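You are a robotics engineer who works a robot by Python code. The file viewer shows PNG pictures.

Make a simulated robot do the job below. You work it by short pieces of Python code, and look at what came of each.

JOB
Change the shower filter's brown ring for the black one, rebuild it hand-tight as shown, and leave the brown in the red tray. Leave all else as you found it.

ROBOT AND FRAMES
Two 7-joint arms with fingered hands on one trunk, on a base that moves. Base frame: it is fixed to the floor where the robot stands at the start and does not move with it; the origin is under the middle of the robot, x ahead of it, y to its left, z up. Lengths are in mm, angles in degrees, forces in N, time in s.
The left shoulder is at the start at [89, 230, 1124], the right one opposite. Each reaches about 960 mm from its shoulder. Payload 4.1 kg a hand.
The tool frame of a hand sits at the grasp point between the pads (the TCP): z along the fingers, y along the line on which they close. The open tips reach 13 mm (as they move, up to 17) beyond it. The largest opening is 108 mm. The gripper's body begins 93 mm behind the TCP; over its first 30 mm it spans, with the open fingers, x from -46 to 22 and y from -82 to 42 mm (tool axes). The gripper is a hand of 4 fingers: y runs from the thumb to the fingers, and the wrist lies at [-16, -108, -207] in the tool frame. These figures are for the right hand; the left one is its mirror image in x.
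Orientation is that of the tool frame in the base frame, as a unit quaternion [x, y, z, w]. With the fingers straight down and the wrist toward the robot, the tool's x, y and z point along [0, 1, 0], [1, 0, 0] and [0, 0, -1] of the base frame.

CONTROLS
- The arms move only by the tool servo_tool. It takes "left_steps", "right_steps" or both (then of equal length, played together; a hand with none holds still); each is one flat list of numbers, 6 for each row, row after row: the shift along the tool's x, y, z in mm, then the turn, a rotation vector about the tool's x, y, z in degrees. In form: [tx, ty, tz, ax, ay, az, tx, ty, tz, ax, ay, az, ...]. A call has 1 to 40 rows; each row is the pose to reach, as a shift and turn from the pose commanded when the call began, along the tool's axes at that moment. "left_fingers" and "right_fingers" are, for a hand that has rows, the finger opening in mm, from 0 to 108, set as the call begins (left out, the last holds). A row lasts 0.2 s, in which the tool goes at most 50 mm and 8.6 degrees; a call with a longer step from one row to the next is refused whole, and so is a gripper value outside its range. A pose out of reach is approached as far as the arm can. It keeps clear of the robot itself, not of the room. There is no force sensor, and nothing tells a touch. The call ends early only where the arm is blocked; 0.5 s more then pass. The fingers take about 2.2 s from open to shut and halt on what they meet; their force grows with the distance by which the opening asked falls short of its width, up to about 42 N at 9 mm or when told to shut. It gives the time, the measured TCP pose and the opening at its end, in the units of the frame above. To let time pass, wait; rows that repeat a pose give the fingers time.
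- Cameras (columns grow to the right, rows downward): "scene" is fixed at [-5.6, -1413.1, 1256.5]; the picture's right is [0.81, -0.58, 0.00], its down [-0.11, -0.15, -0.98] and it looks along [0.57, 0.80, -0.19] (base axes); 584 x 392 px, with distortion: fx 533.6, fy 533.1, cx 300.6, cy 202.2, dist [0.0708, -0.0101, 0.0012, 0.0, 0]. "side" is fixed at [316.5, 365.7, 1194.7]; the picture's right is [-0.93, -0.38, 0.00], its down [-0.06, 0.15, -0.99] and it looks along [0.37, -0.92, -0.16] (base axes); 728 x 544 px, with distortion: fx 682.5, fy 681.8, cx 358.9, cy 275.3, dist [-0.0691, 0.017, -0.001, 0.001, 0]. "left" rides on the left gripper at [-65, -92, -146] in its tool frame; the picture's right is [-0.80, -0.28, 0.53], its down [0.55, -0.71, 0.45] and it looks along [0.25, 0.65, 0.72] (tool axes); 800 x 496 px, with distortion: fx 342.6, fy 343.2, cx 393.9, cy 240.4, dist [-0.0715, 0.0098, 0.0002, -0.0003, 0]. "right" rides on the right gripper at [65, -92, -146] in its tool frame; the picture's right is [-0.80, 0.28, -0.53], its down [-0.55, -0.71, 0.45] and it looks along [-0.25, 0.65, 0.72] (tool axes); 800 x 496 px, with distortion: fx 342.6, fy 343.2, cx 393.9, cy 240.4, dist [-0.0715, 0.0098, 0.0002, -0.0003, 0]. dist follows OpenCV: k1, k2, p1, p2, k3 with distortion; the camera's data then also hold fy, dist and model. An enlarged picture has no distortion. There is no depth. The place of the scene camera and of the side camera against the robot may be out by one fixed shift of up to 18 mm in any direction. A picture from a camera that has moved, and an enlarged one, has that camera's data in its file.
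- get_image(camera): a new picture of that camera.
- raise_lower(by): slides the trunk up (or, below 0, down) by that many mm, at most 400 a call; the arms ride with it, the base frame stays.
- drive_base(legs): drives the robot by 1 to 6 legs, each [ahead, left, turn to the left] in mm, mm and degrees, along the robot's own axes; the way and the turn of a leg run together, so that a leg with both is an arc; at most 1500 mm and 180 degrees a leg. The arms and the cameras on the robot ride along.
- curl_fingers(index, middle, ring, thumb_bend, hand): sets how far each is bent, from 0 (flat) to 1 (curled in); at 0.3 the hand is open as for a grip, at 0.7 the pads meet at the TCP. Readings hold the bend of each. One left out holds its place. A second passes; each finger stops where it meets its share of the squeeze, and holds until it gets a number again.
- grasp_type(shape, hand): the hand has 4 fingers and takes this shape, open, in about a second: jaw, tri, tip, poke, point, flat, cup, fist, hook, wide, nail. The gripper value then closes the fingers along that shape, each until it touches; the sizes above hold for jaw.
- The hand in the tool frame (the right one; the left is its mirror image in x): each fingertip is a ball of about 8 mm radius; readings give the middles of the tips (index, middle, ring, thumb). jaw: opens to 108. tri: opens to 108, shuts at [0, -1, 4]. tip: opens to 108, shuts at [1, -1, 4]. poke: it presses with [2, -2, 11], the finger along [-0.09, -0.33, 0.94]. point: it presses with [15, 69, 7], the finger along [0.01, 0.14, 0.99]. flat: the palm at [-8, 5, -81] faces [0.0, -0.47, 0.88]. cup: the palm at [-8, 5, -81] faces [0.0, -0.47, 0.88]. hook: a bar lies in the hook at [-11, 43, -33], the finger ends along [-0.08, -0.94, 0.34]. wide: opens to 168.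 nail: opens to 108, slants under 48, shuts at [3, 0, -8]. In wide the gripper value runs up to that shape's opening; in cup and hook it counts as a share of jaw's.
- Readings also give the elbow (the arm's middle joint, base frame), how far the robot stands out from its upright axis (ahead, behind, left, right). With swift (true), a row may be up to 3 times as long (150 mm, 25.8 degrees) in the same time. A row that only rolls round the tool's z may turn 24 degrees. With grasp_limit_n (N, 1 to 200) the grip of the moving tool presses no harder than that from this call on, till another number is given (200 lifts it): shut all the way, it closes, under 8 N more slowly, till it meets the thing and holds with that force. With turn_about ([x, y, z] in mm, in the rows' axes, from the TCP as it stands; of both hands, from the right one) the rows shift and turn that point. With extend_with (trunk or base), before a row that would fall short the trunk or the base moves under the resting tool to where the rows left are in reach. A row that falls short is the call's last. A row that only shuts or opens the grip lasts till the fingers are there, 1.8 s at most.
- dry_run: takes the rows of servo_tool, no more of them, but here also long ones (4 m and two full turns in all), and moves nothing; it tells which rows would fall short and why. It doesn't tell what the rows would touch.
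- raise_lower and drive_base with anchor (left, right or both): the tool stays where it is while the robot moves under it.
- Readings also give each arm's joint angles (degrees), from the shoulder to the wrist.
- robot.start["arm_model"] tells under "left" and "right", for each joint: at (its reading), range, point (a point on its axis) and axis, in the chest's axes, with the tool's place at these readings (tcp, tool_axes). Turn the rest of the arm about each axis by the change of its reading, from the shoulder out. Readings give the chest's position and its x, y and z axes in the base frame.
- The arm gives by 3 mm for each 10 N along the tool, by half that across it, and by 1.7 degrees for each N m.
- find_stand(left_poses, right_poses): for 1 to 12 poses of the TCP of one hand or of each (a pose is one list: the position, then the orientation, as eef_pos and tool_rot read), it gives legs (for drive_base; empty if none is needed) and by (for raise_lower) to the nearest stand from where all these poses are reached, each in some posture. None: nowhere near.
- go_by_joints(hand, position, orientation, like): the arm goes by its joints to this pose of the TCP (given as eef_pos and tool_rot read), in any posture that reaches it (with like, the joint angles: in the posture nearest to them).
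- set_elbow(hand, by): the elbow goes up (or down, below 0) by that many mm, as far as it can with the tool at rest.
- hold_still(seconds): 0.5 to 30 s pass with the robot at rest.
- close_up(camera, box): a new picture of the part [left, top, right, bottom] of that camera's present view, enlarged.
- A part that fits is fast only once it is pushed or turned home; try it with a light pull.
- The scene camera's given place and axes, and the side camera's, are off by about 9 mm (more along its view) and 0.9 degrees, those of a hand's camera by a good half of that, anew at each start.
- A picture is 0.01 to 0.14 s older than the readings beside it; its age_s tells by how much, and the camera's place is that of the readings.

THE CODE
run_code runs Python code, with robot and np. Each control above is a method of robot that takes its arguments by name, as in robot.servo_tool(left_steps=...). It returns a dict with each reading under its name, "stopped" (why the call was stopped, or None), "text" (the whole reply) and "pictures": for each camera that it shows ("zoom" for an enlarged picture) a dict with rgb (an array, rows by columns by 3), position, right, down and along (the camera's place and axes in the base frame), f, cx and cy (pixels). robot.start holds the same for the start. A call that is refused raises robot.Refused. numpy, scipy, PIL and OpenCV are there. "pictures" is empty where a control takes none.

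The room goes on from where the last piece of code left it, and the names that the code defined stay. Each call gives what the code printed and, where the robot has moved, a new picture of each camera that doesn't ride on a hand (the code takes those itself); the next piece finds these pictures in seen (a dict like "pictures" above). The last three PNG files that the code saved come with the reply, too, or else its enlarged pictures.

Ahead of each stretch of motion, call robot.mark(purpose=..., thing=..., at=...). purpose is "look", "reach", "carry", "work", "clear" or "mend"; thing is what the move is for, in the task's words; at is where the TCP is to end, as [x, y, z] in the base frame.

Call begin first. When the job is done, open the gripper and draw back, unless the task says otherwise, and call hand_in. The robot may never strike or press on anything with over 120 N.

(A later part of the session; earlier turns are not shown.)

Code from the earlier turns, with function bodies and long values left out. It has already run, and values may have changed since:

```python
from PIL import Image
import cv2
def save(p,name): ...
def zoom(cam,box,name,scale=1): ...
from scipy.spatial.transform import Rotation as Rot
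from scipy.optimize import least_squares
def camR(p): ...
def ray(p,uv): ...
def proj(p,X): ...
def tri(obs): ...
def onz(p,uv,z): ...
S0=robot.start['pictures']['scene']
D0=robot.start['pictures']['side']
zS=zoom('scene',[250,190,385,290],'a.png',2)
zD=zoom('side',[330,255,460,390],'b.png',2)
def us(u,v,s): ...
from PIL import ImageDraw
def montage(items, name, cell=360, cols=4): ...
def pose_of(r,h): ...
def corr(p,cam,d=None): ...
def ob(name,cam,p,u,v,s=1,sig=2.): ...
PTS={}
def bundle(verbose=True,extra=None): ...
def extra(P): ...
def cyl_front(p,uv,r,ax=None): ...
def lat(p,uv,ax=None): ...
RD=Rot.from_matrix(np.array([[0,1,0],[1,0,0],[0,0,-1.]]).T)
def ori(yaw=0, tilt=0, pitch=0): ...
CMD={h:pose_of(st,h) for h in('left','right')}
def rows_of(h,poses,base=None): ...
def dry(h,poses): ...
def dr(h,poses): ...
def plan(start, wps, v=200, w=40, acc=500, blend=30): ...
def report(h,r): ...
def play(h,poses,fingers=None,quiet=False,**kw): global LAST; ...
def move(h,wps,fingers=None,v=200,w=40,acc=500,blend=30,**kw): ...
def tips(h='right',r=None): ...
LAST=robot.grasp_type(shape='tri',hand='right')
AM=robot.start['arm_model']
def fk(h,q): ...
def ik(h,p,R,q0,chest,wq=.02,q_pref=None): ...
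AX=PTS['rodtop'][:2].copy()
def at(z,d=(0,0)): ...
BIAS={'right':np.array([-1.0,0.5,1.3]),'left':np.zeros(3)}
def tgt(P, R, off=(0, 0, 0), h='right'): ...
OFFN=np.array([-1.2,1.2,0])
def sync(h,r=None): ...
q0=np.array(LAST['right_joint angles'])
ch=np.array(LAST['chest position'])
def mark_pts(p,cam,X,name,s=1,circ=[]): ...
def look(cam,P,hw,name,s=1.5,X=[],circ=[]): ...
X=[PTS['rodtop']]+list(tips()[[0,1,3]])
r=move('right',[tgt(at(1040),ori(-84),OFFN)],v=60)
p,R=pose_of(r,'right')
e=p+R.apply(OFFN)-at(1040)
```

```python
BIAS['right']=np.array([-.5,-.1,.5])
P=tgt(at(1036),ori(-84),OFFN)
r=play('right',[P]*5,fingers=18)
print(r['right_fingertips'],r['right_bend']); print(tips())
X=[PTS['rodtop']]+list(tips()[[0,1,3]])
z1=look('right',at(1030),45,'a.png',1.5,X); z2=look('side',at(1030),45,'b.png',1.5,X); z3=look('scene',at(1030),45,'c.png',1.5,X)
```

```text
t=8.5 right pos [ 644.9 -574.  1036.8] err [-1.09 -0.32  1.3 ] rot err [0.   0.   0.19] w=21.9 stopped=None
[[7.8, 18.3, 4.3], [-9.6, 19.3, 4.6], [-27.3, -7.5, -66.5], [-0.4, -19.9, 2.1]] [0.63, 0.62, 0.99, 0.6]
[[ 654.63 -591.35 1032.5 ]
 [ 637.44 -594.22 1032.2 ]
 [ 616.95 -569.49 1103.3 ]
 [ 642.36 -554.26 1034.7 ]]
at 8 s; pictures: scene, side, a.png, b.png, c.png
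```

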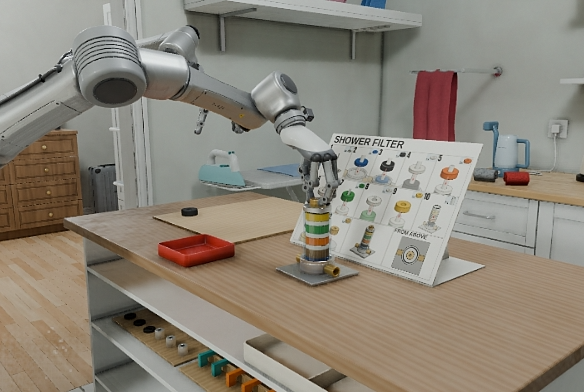

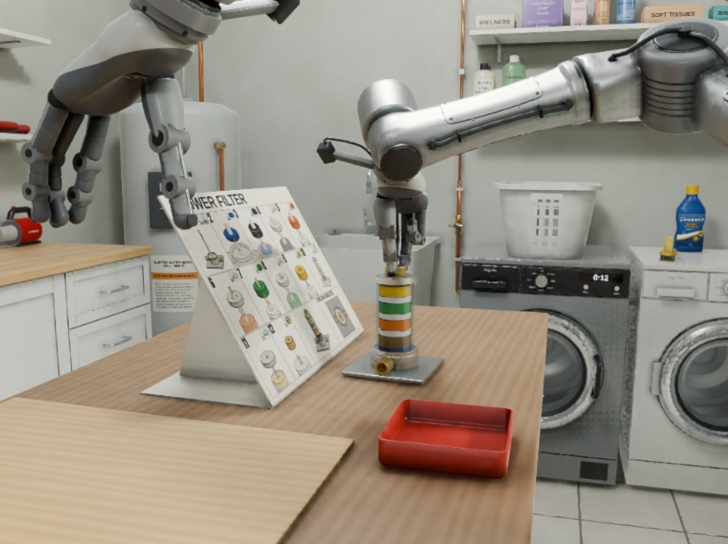

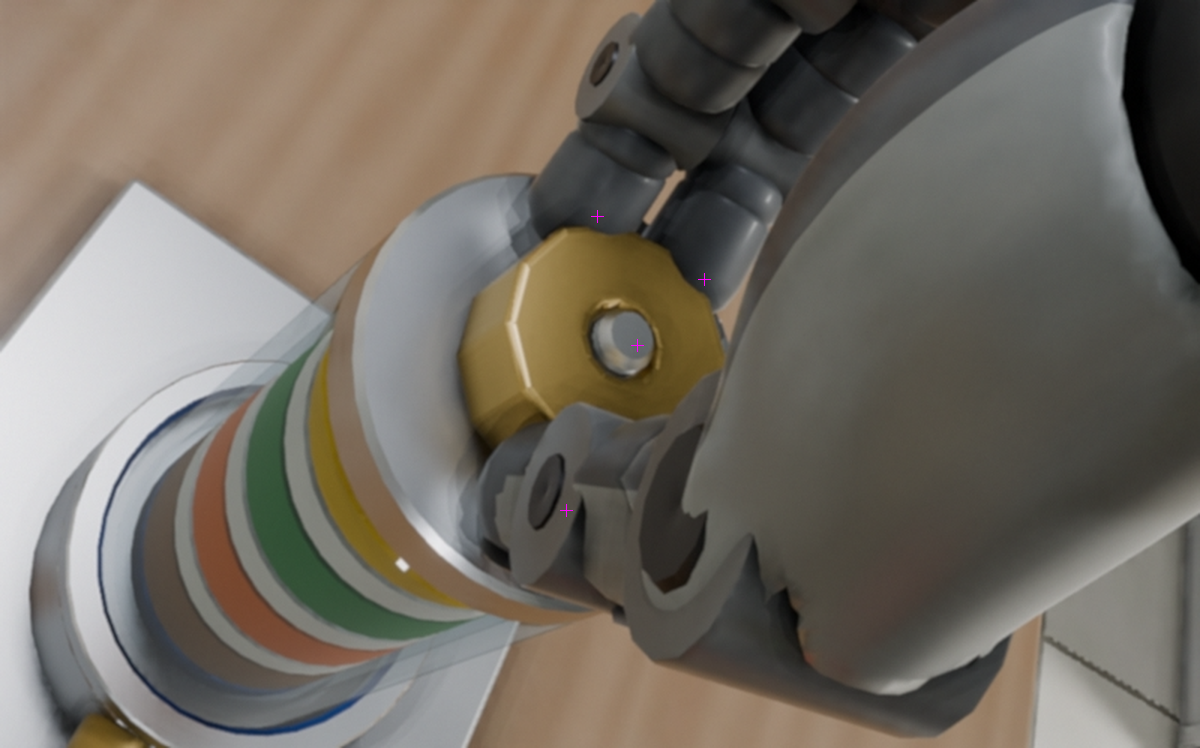

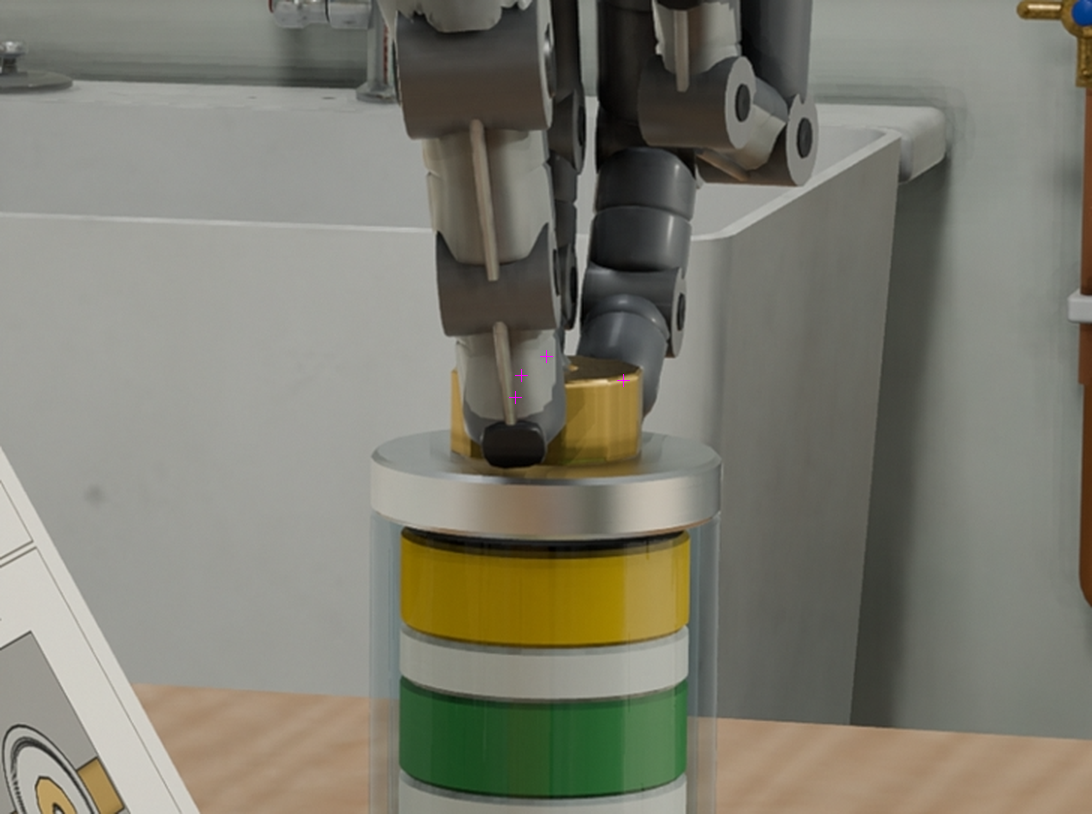

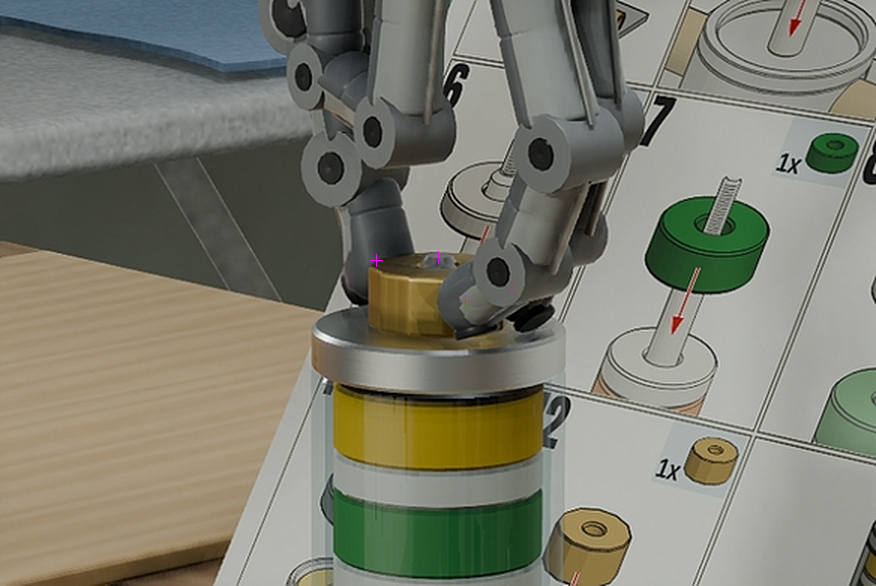

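```python
def shift(a,b,uv,k=22,m=26):
    u,v=int(round(uv[0])),int(round(uv[1])); g=lambda x:cv2.GaussianBlur(cv2.cvtColor(x['rgb'],cv2.COLOR_RGB2GRAY).astype(np.float32),(0,0),.8)
    A=cv2.copyMakeBorder(g(a),60,60,60,60,cv2.BORDER_REPLICATE);B=cv2.copyMakeBorder(g(b),60,60,60,60,cv2.BORDER_REPLICATE);u+=60;v+=60
    c=cv2.matchTemplate(B[v-k-m:v+k+m+1,u-k-m:u+k+m+1],A[v-k:v+k+1,u-k:u+k+1],cv2.TM_CCOEFF_NORMED)
    _,mx,_,(i,j)=cv2.minMaxLoc(c); sub=lambda l,c0,r:.5*(l-r)/(l-2*c0+r)
    if 0<i<2*m and 0<j<2*m: return np.array([i-m+sub(c[j,i-1],c[j,i],c[j,i+1]),j-m+sub(c[j-1,i],c[j,i],c[j+1,i])]),mx
    return np.array([i-m,j-m],float),0
PL=['pl_nl','pl_nr','pl_fl','pl_fr']; AX0=AX.copy()
def basepose(verbose=True):
    a=robot.close_up(camera='scene',box=[250,190,385,290])['pictures']['zoom']; b=robot.close_up(camera='side',box=[330,255,460,390])['pictures']['zoom']
    O=[]
    for ref,new,cam,ks in((zS,a,'scene',['pl_nl','pl_nr','pl_fr']),(zD,b,'side',['pl_nl','pl_nr','pl_fl'])):
        q=corr(ref,cam)
        for k in ks:
            uv=proj(q,PTS[k])[0]; d,s=shift(ref,new,uv,14)
            if s>.85: O.append((q,PTS[k],uv+d))
    def f(x):
        R=Rot.from_euler('z',x[2],degrees=True); c=np.append(AX0,0)
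        return np.concatenate([proj(q,R.apply(P-c)+c+[x[0],x[1],0])[0]-uv for q,P,uv in O])
    if len(O)<2: print('base: too few corners'); return None
    s=least_squares(f,np.zeros(3))
    if verbose: print('base shift/turn',s.x,'n',len(O),'res',np.abs(s.fun).max().round(2))
    return s.x
basepose()
robot.mark(purpose='work',thing='brass nut',at=[644,-575,1037])
r=play('right',[tgt(at(1036),ori(a),OFFN) for a in (-82,-78,-73,-68)])
print(r['right_fingertips']); basepose()
z1b=look('right',at(1030),45,'a.png',1.5,X); z2=look('side',at(970),90,'b.png',1.5,X)
```

```text
base shift/turn [-0.06  0.02  0.05] n 6 res 0.8
t=9.8 right pos [ 646.2 -573.9 1037.2] err [ 0.62 -0.46  1.7 ] rot err [ 0.25 -0.07 -0.1 ] w=23.6 stopped=None
[[8.8, 18.0, 4.3], [-10.0, 18.9, 4.5], [-27.4, -4.1, -71.1], [-0.4, -19.9, 2.1]]
base shift/turn [-0.06  0.03  0.04] n 6 res 0.76
at 10 s; pictures: scene, side, a.png, b.png
```

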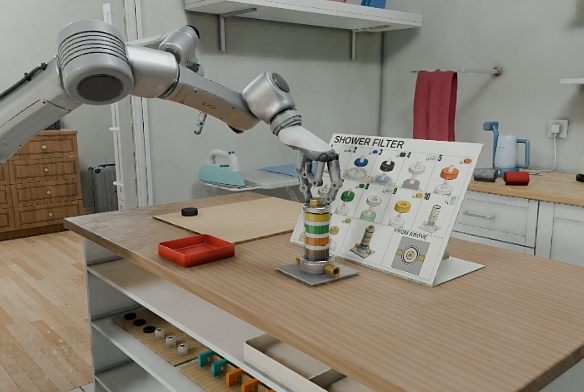

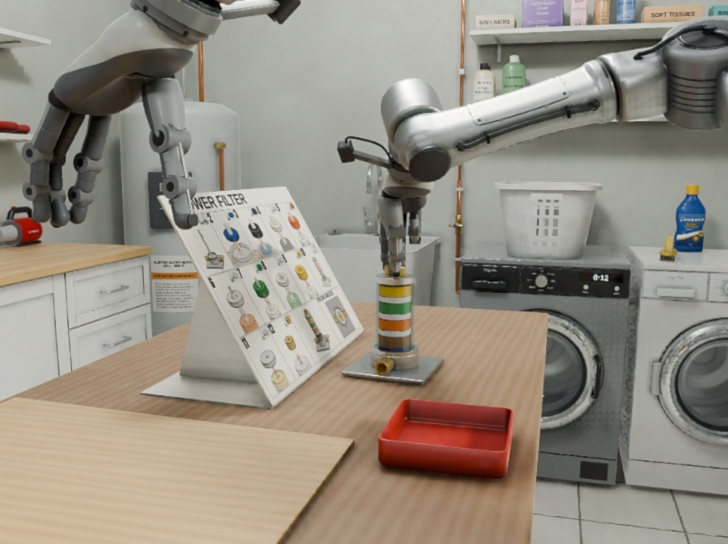

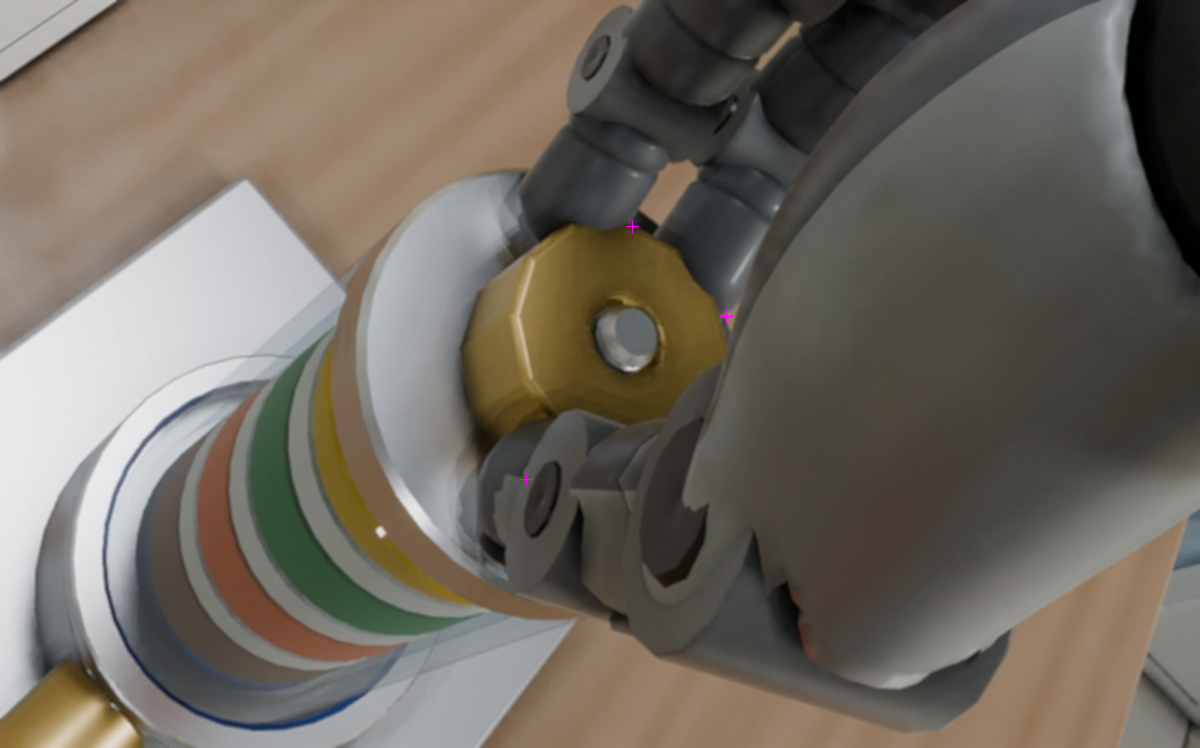

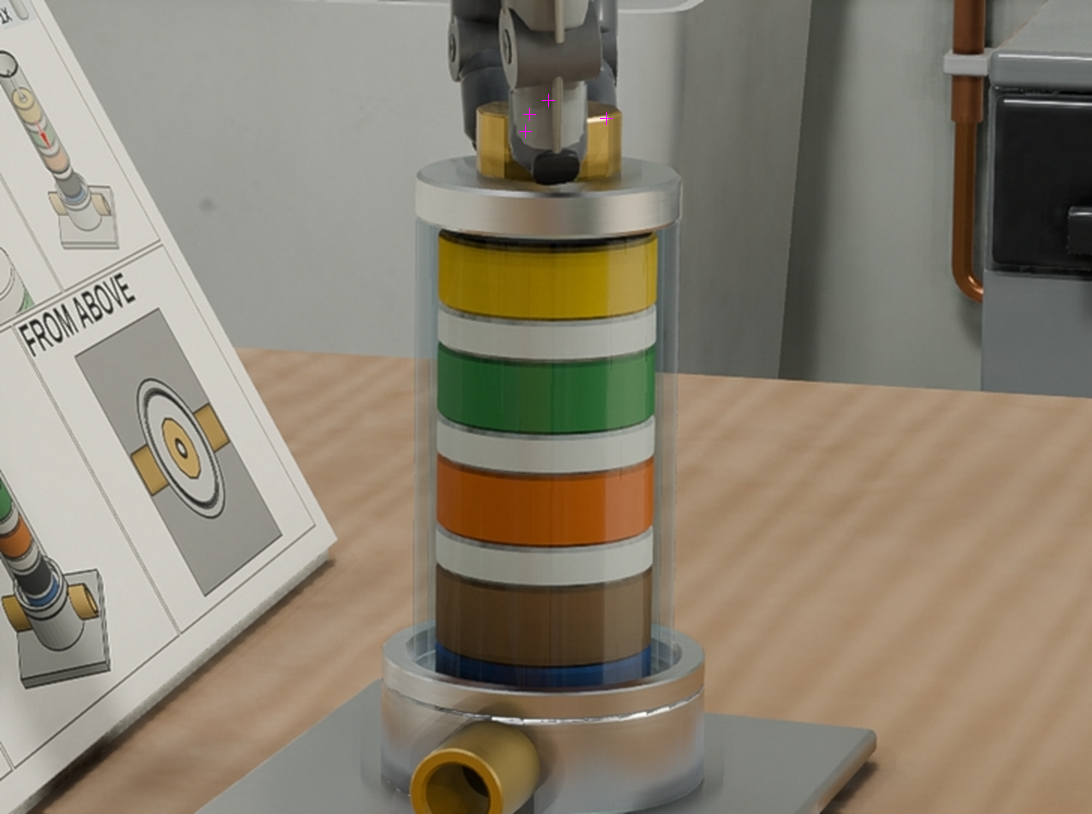

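```python
def roll(a0,a1,z0,z1,step=8.4,off=None):
    off=OFFN if off is None else off
    d=abs(a1-a0); ramp=[step*.35,step*.75] if step<10 else [step*.25,step*.55,step*.85]
    n=max(0,int(np.ceil((d-2*sum(ramp))/step))); s=np.array(ramp+[step]*n+ramp[::-1]); t=np.cumsum(s)/s.sum()
    return [tgt(at(z0+(z1-z0)*k),ori(a0+(a1-a0)*k),off) for k in t]
path=roll(-68,25,1036,1036.5)
print(len(path),dr('right',path))
try: print('fast',dr('right',roll(-68,25,1036,1036.5,20)))
except Exception as e: print(e)
r=play('right',path); print(r['right_joint angles'],r['right_fingertips']); basepose()
z1b=look('right',at(1030),45,'a.png',1.5); z2=look('side',at(1030),45,'b.png',1.5,[PTS['rodtop']])
```

```text
13 ok
fast ok
t=12.9 right pos [ 642.7 -573.8 1037.1] err [-0.62  0.62  1.1 ] rot err [ 0.2  -0.54 -0.09] w=23.4 stopped=None
[-61.4, 131.2, 55.5, 69.9, 139.9, -53.4, -33.0] [[10.1, 18.1, 4.1], [-10.1, 20.0, 2.8], [-27.4, -4.1, -71.1], [-0.4, -19.9, 2.1]]
base shift/turn [-0.06 -0.01  0.02] n 6 res 0.76
at 13 s; pictures: scene, side, a.png, b.png
```

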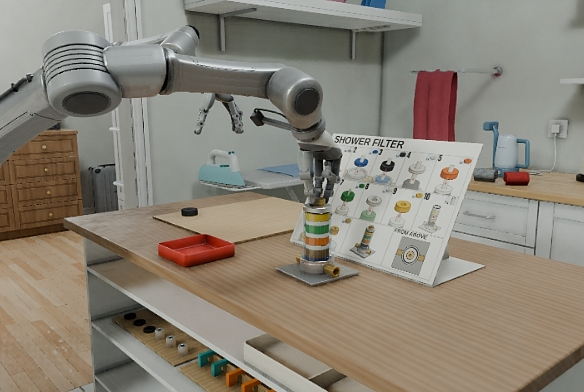

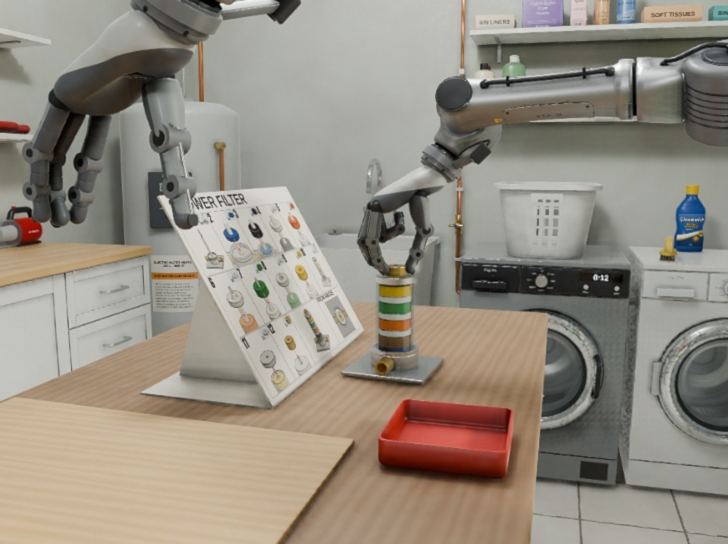

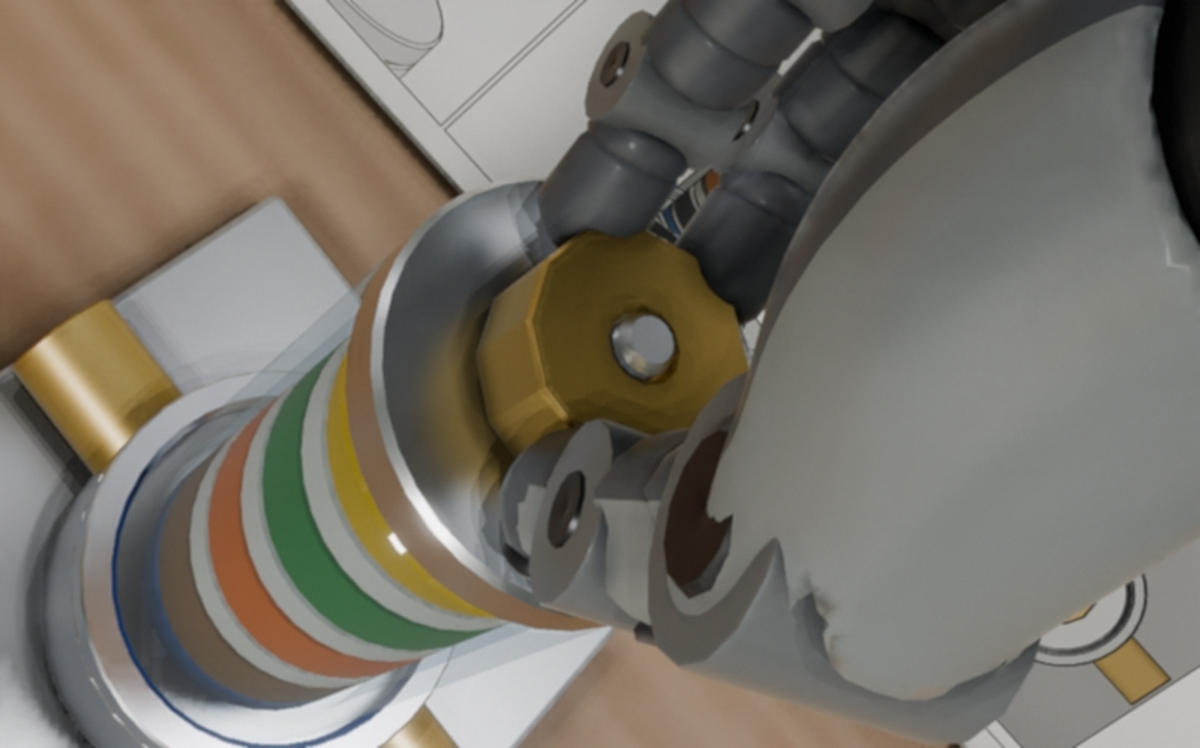

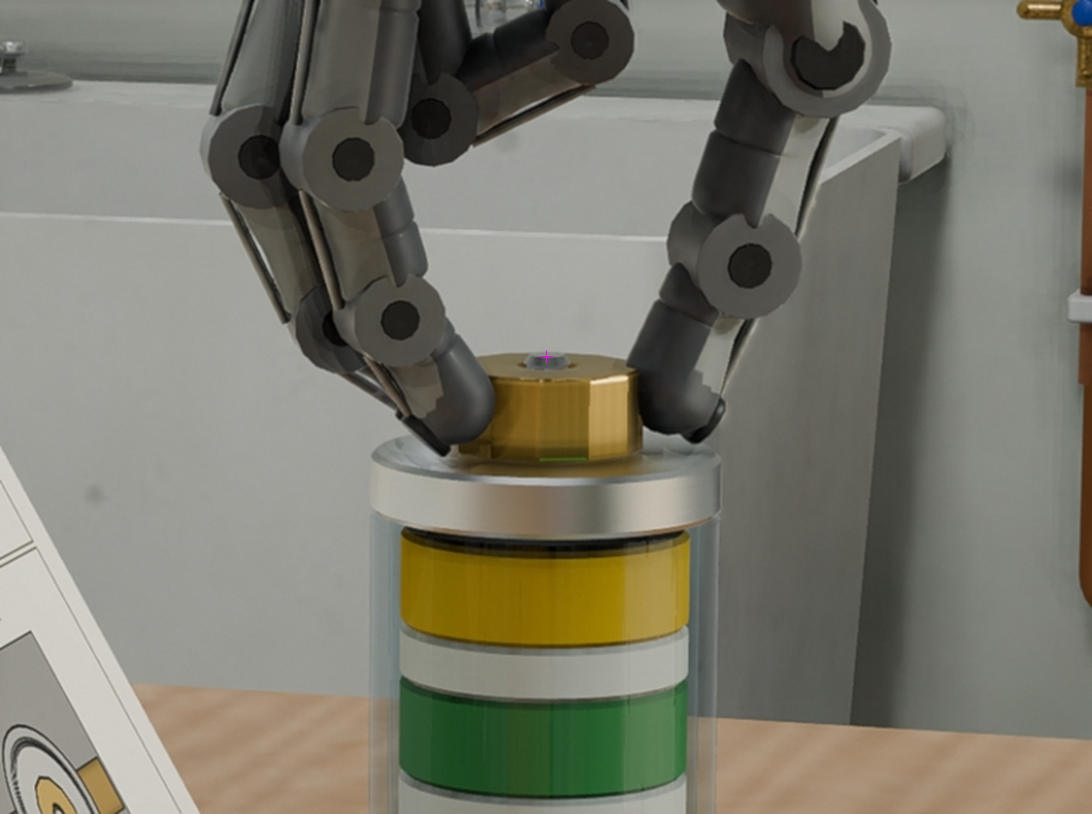

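```python
TURN=109
q0=np.array(LAST['right_joint angles']); ch=np.array(LAST['chest position'])
ax=np.array(AM['right']['axis']); 
best=[]
for j2 in np.arange(95,120,1.):
    Ri=Rot.from_rotvec(ax[1]*np.radians(j2-AM['right']['at'][1])); best.append((np.degrees(np.arccos(Ri.apply(ax[2])@ax[0]/np.linalg.norm(ax[0])/np.linalg.norm(ax[2]))),j2))
print(min(best))
for j1 in (-60,-30,0,30,60): print(j1,(fk('right',[j1,min(best)[1],0,90,0,0,0])[2][3]+ch).round())
def ik_near(h,p,R,q0,chest):
    rg=np.array(AM[h]['range'])
    def f(q):
        a,b,_=fk(h,q); return np.concatenate([(a+chest-p),3*np.degrees((b*R.inv()).as_rotvec()),.02*(q-q0)])
    s=least_squares(f,np.clip(q0,rg[:,0]+.01,rg[:,1]-.01),bounds=(rg[:,0],rg[:,1])); return s.x,np.linalg.norm(s.fun[:6])
for xb in (560,520,480):
    qa=q0.copy()
    for t in np.linspace(0,1,8): qa,e=ik_near('right',at(1037)*(1-t)+t*np.array([xb,-580,1085]),ori(25-15*t),qa,ch)
    qb,e2=ik_near('right',at(1085),ori(-20),np.array([50,84,-30,96,72,-80,45.]),ch)
    qc,e3=ik_near('right',np.array([xb,-580,1085]),ori(10),np.array([10,85,15,105,85,-80,10.]),ch)
    print(xb,qa.round(),qb.round(),qc.round())
    for qq in(qb,qc): print('   ',[tuple((fk('right',qa+(qq-qa)*t)[0]+ch).round().astype(int).tolist()) for t in np.linspace(0,1,7)])
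```

```text
(np.float64(0.18125340073415439), np.float64(107.0))
-60 [  66. -609. 1191.]
-30 [  86. -608. 1195.]
0 [ 101. -604. 1207.]
30 [ 109. -598. 1225.]
60 [ 105. -592. 1244.]
560 [-42. 114.  51.  94. 112. -58.   1.] [ 55.  86. -30.  94.  72. -83.  40.] [ 27.  87.   7.  99.  89. -86.   7.]
    [(560, -580, 1085), (539, -625, 1091), (531, -652, 1083), (539, -659, 1069), (565, -647, 1059), (602, -618, 1062), (644, -575, 1085)]
    [(560, -580, 1085), (539, -606, 1097), (524, -623, 1099), (519, -629, 1094), (524, -623, 1087), (539, -607, 1083), (560, -580, 1085)]
520 [-42. 106.  56. 101. 107. -64.   5.] [ 55.  86. -30.  94.  72. -83.  40.] [ 12.  89.  21. 104.  92. -86.   9.]
    [(520, -580, 1085), (515, -614, 1081), (521, -634, 1070), (539, -638, 1059), (569, -628, 1053), (606, -606, 1060), (644, -575, 1085)]
    [(520, -580, 1085), (509, -593, 1090), (502, -601, 1091), (499, -604, 1090), (501, -602, 1087), (509, -594, 1085), (520, -580, 1085)]
480 [-43.  99.  63. 107. 104. -69.   6.] [ 55.  86. -30.  94.  72. -83.  40.] [  5.  84.  34. 109.  91. -93.   9.]
    [(480, -580, 1085), (489, -605, 1073), (508, -619, 1060), (535, -621, 1050), (570, -612, 1048), (608, -595, 1058), (644, -575, 1085)]
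    [(480, -580, 1085), (471, -589, 1088), (466, -595, 1089), (464, -597, 1088), (466, -596, 1086), (471, -590, 1085), (480, -580, 1085)]
at 13 s; pictures: none, as the robot has not moved
```

```python
robot.mark(purpose='mend',thing='arm posture for turning the nut',at=[644,-575,1090])
play('right',[CMD['right']]*2,fingers=48,quiet=True)
r=move('right',[(at(1075),ori(22),100),(np.array([505,-582,1090]),ori(5))],blend=25)
qa=np.array(r['right_joint angles']); print(qa,r['right_elbow']); ch=np.array(r['chest position'])
for yaw,ql in((-20,[55,86,-30,94,72,-83,40]),(-50,[69,85,-59,100,66,-85,73])):
    qb,e2=ik_near('right',at(1095),ori(yaw),np.array(ql,float),ch); print(qb.round(),e2)
    print('   ',[tuple((fk('right',qa+(qb-qa)*t)[0]+ch).round().astype(int).tolist()) for t in np.linspace(0,1,9)])
path=plan(CMD['right'],[(at(1080),ori(-20)),(at(1065),ori(-140)),(at(1039),ori(-150))],blend=25)
print(len(path),dr('right',path)[:200])
```

```text
t=16.4 right pos [ 503.6 -583.4 1093.4] err [-1.4 -1.4  3.4] rot err [-0.3  -0.5  -0.22] w=49.5 stopped=None
[-30.6 101.   51.7 106.3  99.2 -70.5  13.6] [66.5, -614.9, 1186.9]
[ 56.  86. -30.  94.  72. -85.  40.] 0.0005914181989694732
    [(499, -582, 1099), (505, -601, 1092), (514, -614, 1083), (529, -620, 1074), (548, -620, 1068), (570, -615, 1065), (595, -605, 1068), (620, -591, 1077), (644, -575, 1095)]
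[ 75.  87. -57.  96.  67. -92.  73.] 0.0018940989531566776
    [(499, -582, 1099), (505, -599, 1083), (516, -608, 1066), (532, -611, 1052), (553, -608, 1043), (576, -600, 1041), (601, -591, 1048), (624, -582, 1066), (644, -575, 1095)]
22 ok
at 16 s; pictures: scene, side
```

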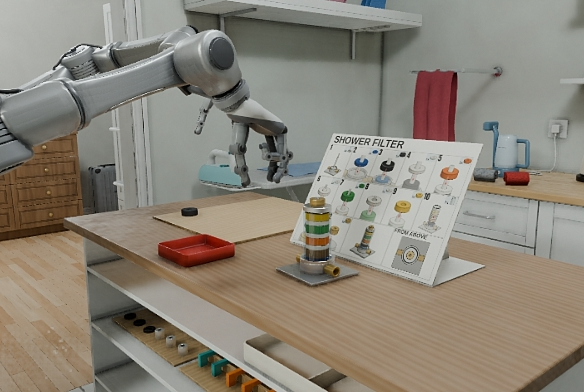

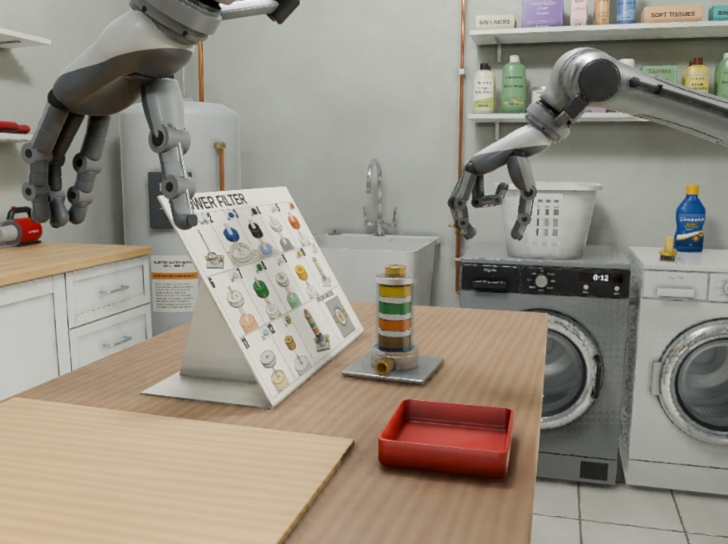

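```python
robot.mark(purpose='reach',thing='brass nut',at=[644,-575,1038])
LAST=robot.go_by_joints(hand='right',position=[float(x) for x in at(1092)],orientation=[float(x) for x in ori(-20).as_quat()],like=[56,86,-30,94,72,-85,40])
CMD['right']=(at(1092),ori(-20)); report('right',LAST); print(LAST['right_joint angles'],LAST['right_elbow'])
for y0,y1 in((-150,70),(-160,80)):
    path=roll(-20,y0,1090,1050,20)
    p2=path+[tgt(at(1037),ori(y0),OFFN)]+roll(y0,y1,1037,1038,22)
    print(len(path),len(p2),dr('right',p2)[:200])
z2n=look('side',at(1030),45,'b.png',1.5,[PTS['rodtop']])
```

```text
t=19.7 right pos [ 644.9 -575.7 1091.9] err [ 0.48 -0.6  -0.1 ] rot err [-0.13  0.19  0.05] w=49.5 stopped=None
[55.6, 85.4, -27.9, 94.7, 71.4, -86.1, 40.2] [233.5, -592.3, 1137.8]
10 24 ok
10 25 ok
at 20 s; pictures: scene, side, b.png
```

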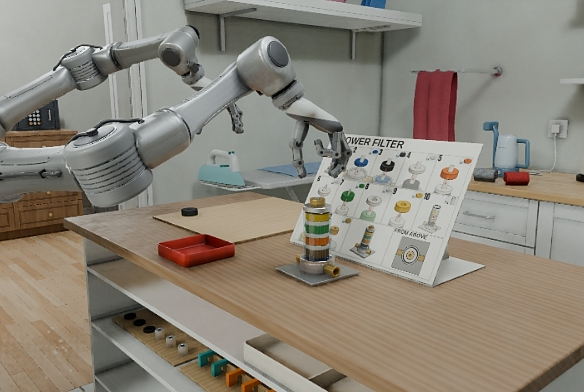

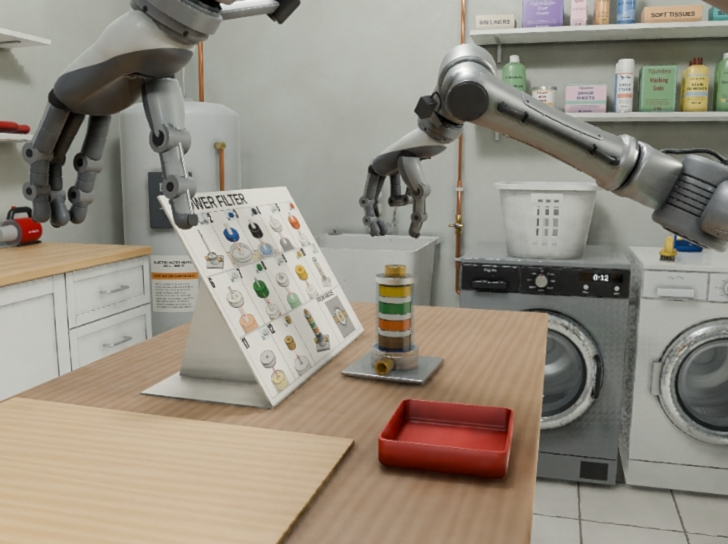

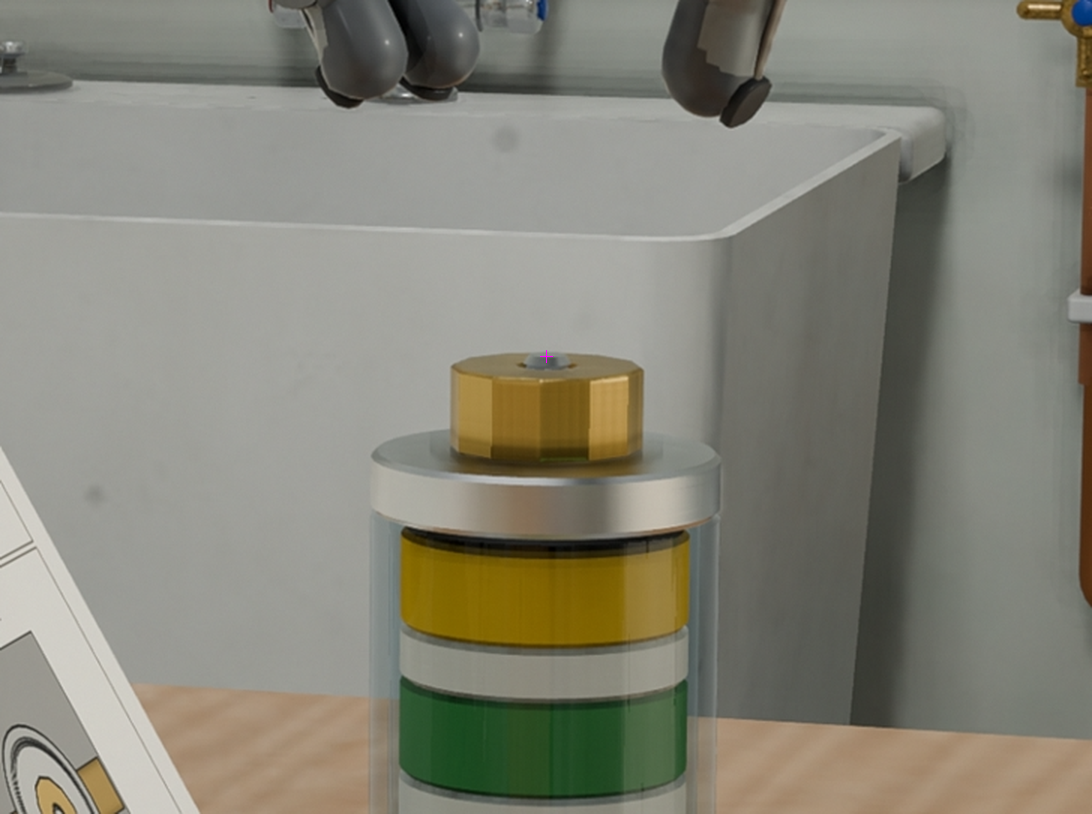

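```python
BIAS['right']=np.array([0.,0,0]); OFFN=np.array([-.8,.5,0])
Y0,Y1=-155,75
try:
    r=play('right',roll(-20,Y0,1088,1037,18),fingers=46)
except robot.Refused as e:
    print('refused',e); r=play('right',roll(-20,Y0,1090,1037),fingers=46)
print(r['right_joint angles'],r['right_fingertips'])
z1b=look('right',at(1030),45,'a.png',1.2,[PTS['rodtop']]+list(tips()[[0,1,3]])); z2=look('side',at(1030),45,'b.png',1.2,[PTS['rodtop']]+list(tips()[[0,1,3]]))
```

```text
refused row 2 steps farther than a row can; nothing moved
t=24.7 right pos [ 645.1 -574.5 1036.2] err [-0.11  1.12 -0.8 ] rot err [0.   0.   0.07] w=46.6 stopped=None
[106.2, 55.1, -126.0, 44.1, 117.2, -114.8, 150.0] [[10.4, 30.6, 3.4], [-9.6, 31.3, 5.9], [-27.2, -8.2, -60.1], [-3.5, -31.3, 2.9]]
at 25 s; pictures: scene, side, a.png, b.png
```

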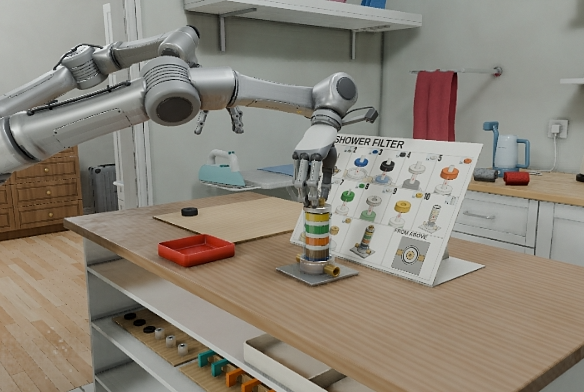

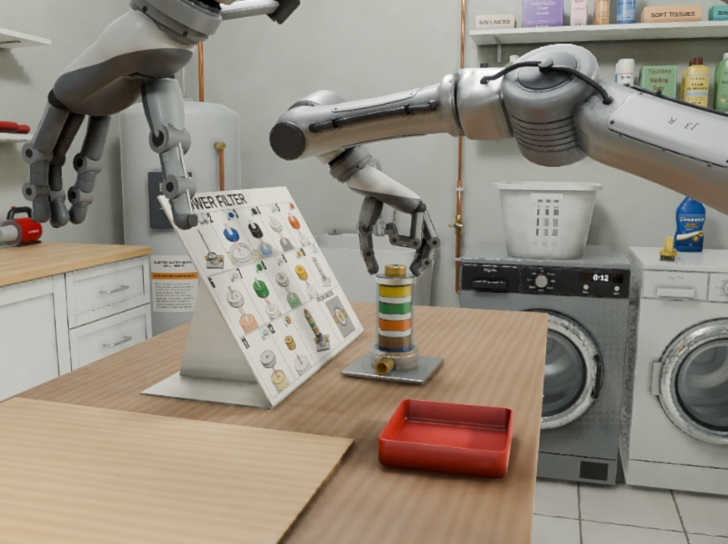

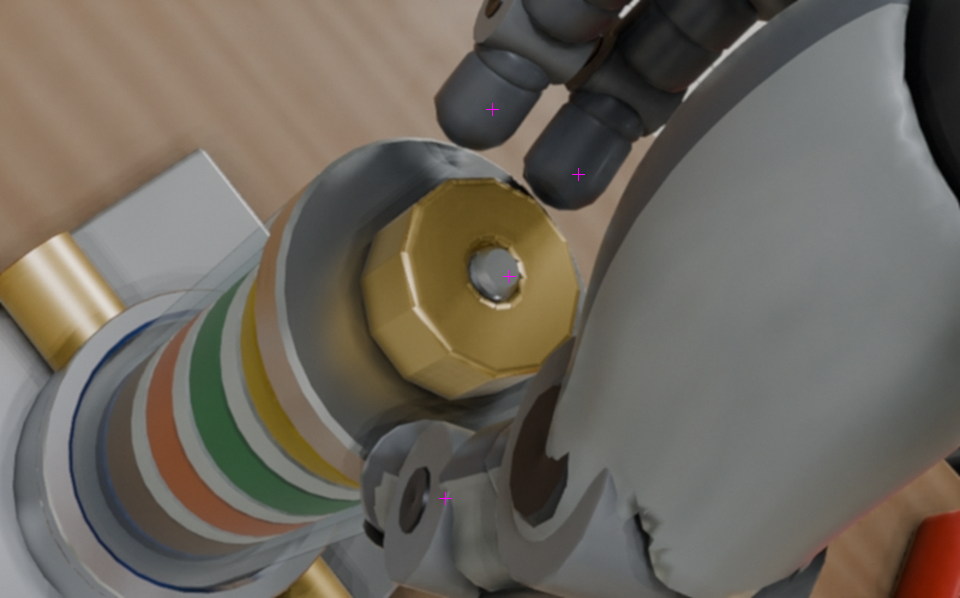

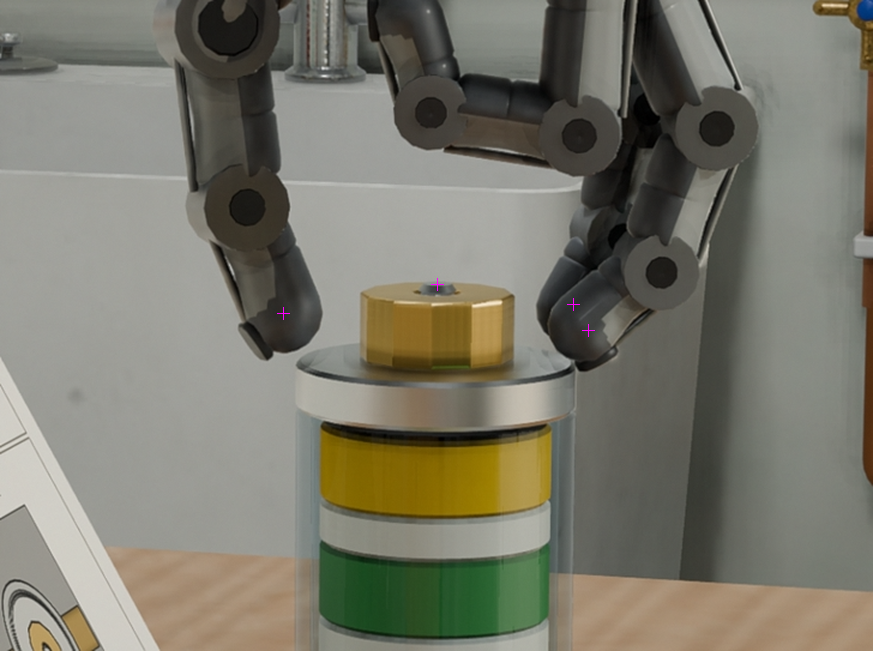

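```python
def proll(a0,a1,P,step):
    d=abs(a1-a0); ramp=[step*.3,step*.65]
    n=max(0,int(np.ceil((d-2*sum(ramp))/step))); s=np.array(ramp+[step]*n+ramp[::-1]); t=np.cumsum(s)/s.sum()
    return [(np.array(P,float),ori(a0+(a1-a0)*k)) for k in t]
robot.mark(purpose='work',thing='brass nut',at=[644,-575,1038])
P=at(1037.8)
r=play('right',[(P,ori(Y0))],fingers=15,grasp_limit_n=16); print(r['right_fingertips'])
r=play('right',proll(Y0,Y1,P,16)); TURN+=Y1-Y0
print(r['right_joint angles'],r['right_fingertips']); basepose()
z1b=look('right',at(1030),45,'a.png',1.2,[PTS['rodtop']]); z2=look('side',at(1030),45,'b.png',1.5,[PTS['rodtop']]); z3=look('scene',at(1030),45,'c.png',1.5,[PTS['rodtop']])
```

```text
t=25.4 right pos [ 642.7 -574.5 1038.5] err [-1.72  0.6   0.7 ] rot err [0.   0.   0.07] w=28.0 stopped=None
[[10.4, 21.3, 4.0], [-10.3, 19.8, 3.8], [-27.2, -8.2, -60.1], [-1.3, -22.0, 3.6]]
t=29.5 right pos [ 643.3 -575.3 1038.3] err [-1.12 -0.2   0.5 ] rot err [ 0.23 -0.03  0.18] w=24.0 stopped=None
[94.7, 73.5, -89.0, 38.4, 142.0, -98.3, -84.7] [[9.9, 18.7, 4.2], [-10.1, 18.0, 4.4], [-26.7, -5.7, -71.8], [-0.4, -21.5, 3.3]]
base shift/turn [-0.06 -0.03  0.01] n 6 res 0.73
at 29 s; pictures: scene, side, a.png, b.png, c.png
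```

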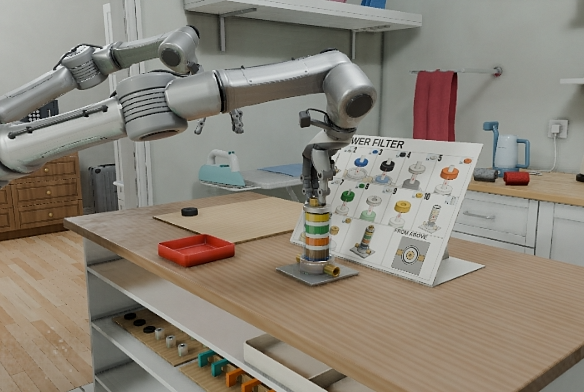

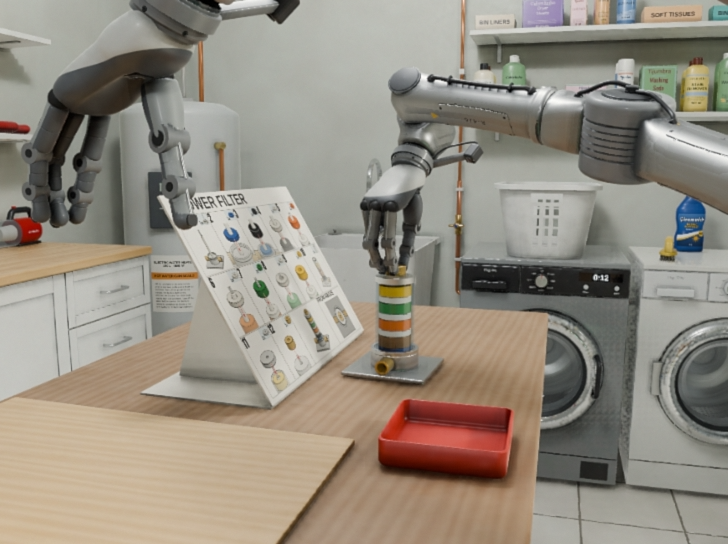

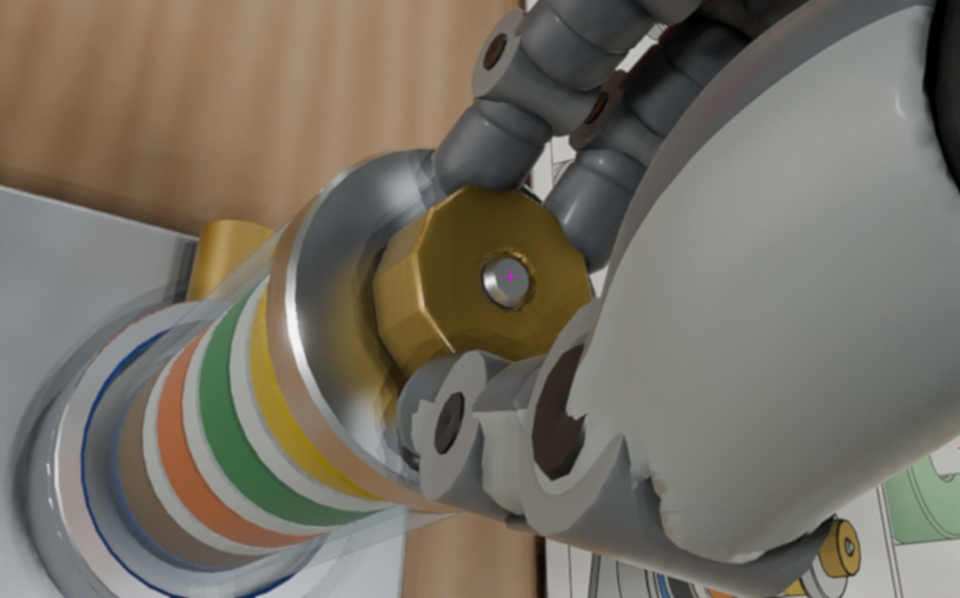

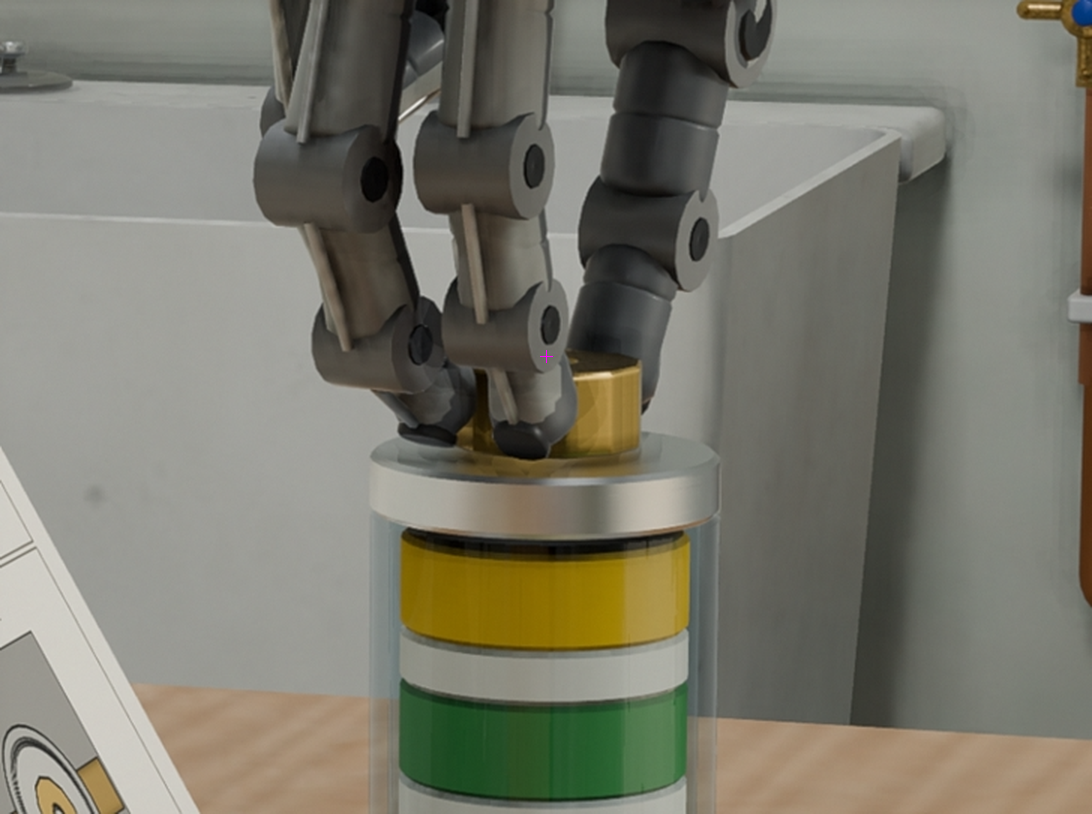

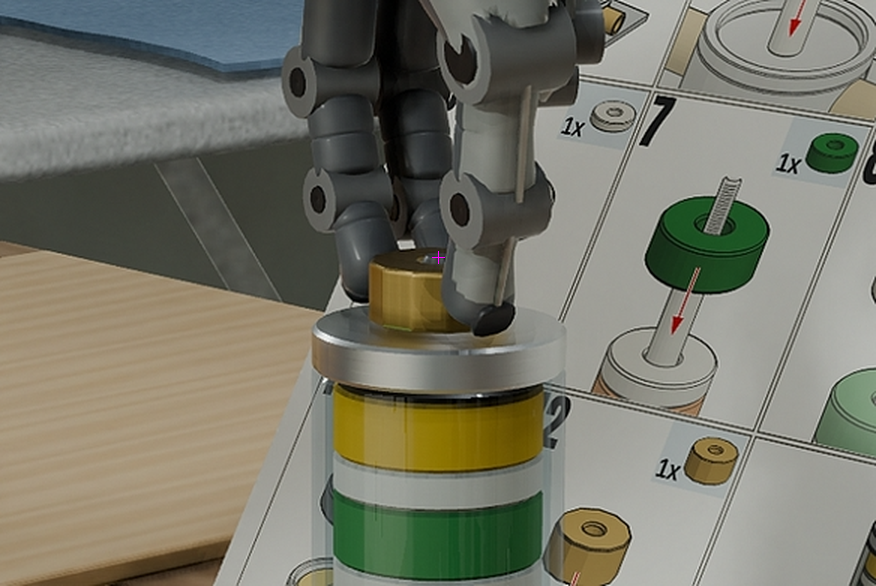

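```python
def nut_top(name=None):
    p=look('side',at(1035),45,name,1.2); q=corr(p,'side'); im=cv2.GaussianBlur(p['rgb'].astype(np.float32),(0,0),.7); b=(im[...,0]-im[...,2])/(im.sum(2)/3+20)
    zs=np.arange(1062,1024,-.1); d=q['position'][:2]-AX; d/=np.linalg.norm(d); s=np.array([d[1],-d[0]]); out=[]
    if np.dot(np.append(s,0),q['right'])<0: s=-s
    for l in (13.,14.):
        xy=AX+s*l-d*np.sqrt(15.5**2-l*l); U=proj(q,np.c_[np.tile(xy,(len(zs),1)),zs]).astype(np.float32)
        v=cv2.remap(b,U[:,0][None],U[:,1][None],cv2.INTER_LINEAR)[0]; k=np.where(v>.25)[0]; out.append(zs[k[0]] if len(k) else np.nan)
    return np.array(out)
print(TURN,nut_top())
Y0,Y1=-150,78
ZN=1038.3
def unscrew(name=None):
    global TURN,ZN
    P=at(ZN)
    play('right',[CMD['right']],fingers=44,quiet=True)
    a0=np.degrees((CMD['right'][1]*RD.inv()).as_rotvec()[2])
    play('right',[(P,ori(a0-4))]+proll(a0-4,Y0,P,22),quiet=True)
    play('right',[(P,ori(Y0))],fingers=15,grasp_limit_n=16,quiet=True)
    P2=at(ZN+2)
    r=play('right',[(at(ZN+1),ori(Y0+3)),(P2,ori(Y0+10))]+[x for x in proll(Y0+10-4.8,Y1,P2,16)][1:])
    TURN+=Y1-Y0; ZN+=(Y1-Y0)/360*1.35
    print('turn',TURN,'nut top',nut_top(name),r['right_joint angles'])
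unscrew('a.png'); unscrew('b.png'); basepose()
```

```text
339 [1037.3 1037.2]
t=39.8 right pos [ 645.2 -576.7 1039.7] err [ 0.78 -1.6  -0.6 ] rot err [ 0.65 -0.41  0.29] w=24.8 stopped=None
turn 567 nut top [1038.1 1037.9] [95.1, 71.1, -90.3, 33.9, 143.1, -101.4, -88.9]
t=50.4 right pos [ 644.2 -577.3 1041.3] err [-0.22 -2.2   0.14] rot err [ 0.2  -0.25  0.07] w=23.1 stopped=None
turn 795 nut top [1039.5 1039.6] [94.6, 70.5, -88.4, 32.5, 141.3, -102.4, -88.9]
base shift/turn [-0.78 -1.7   1.24] n 6 res 2.54
at 50 s; pictures: scene, side, a.png, b.png
```

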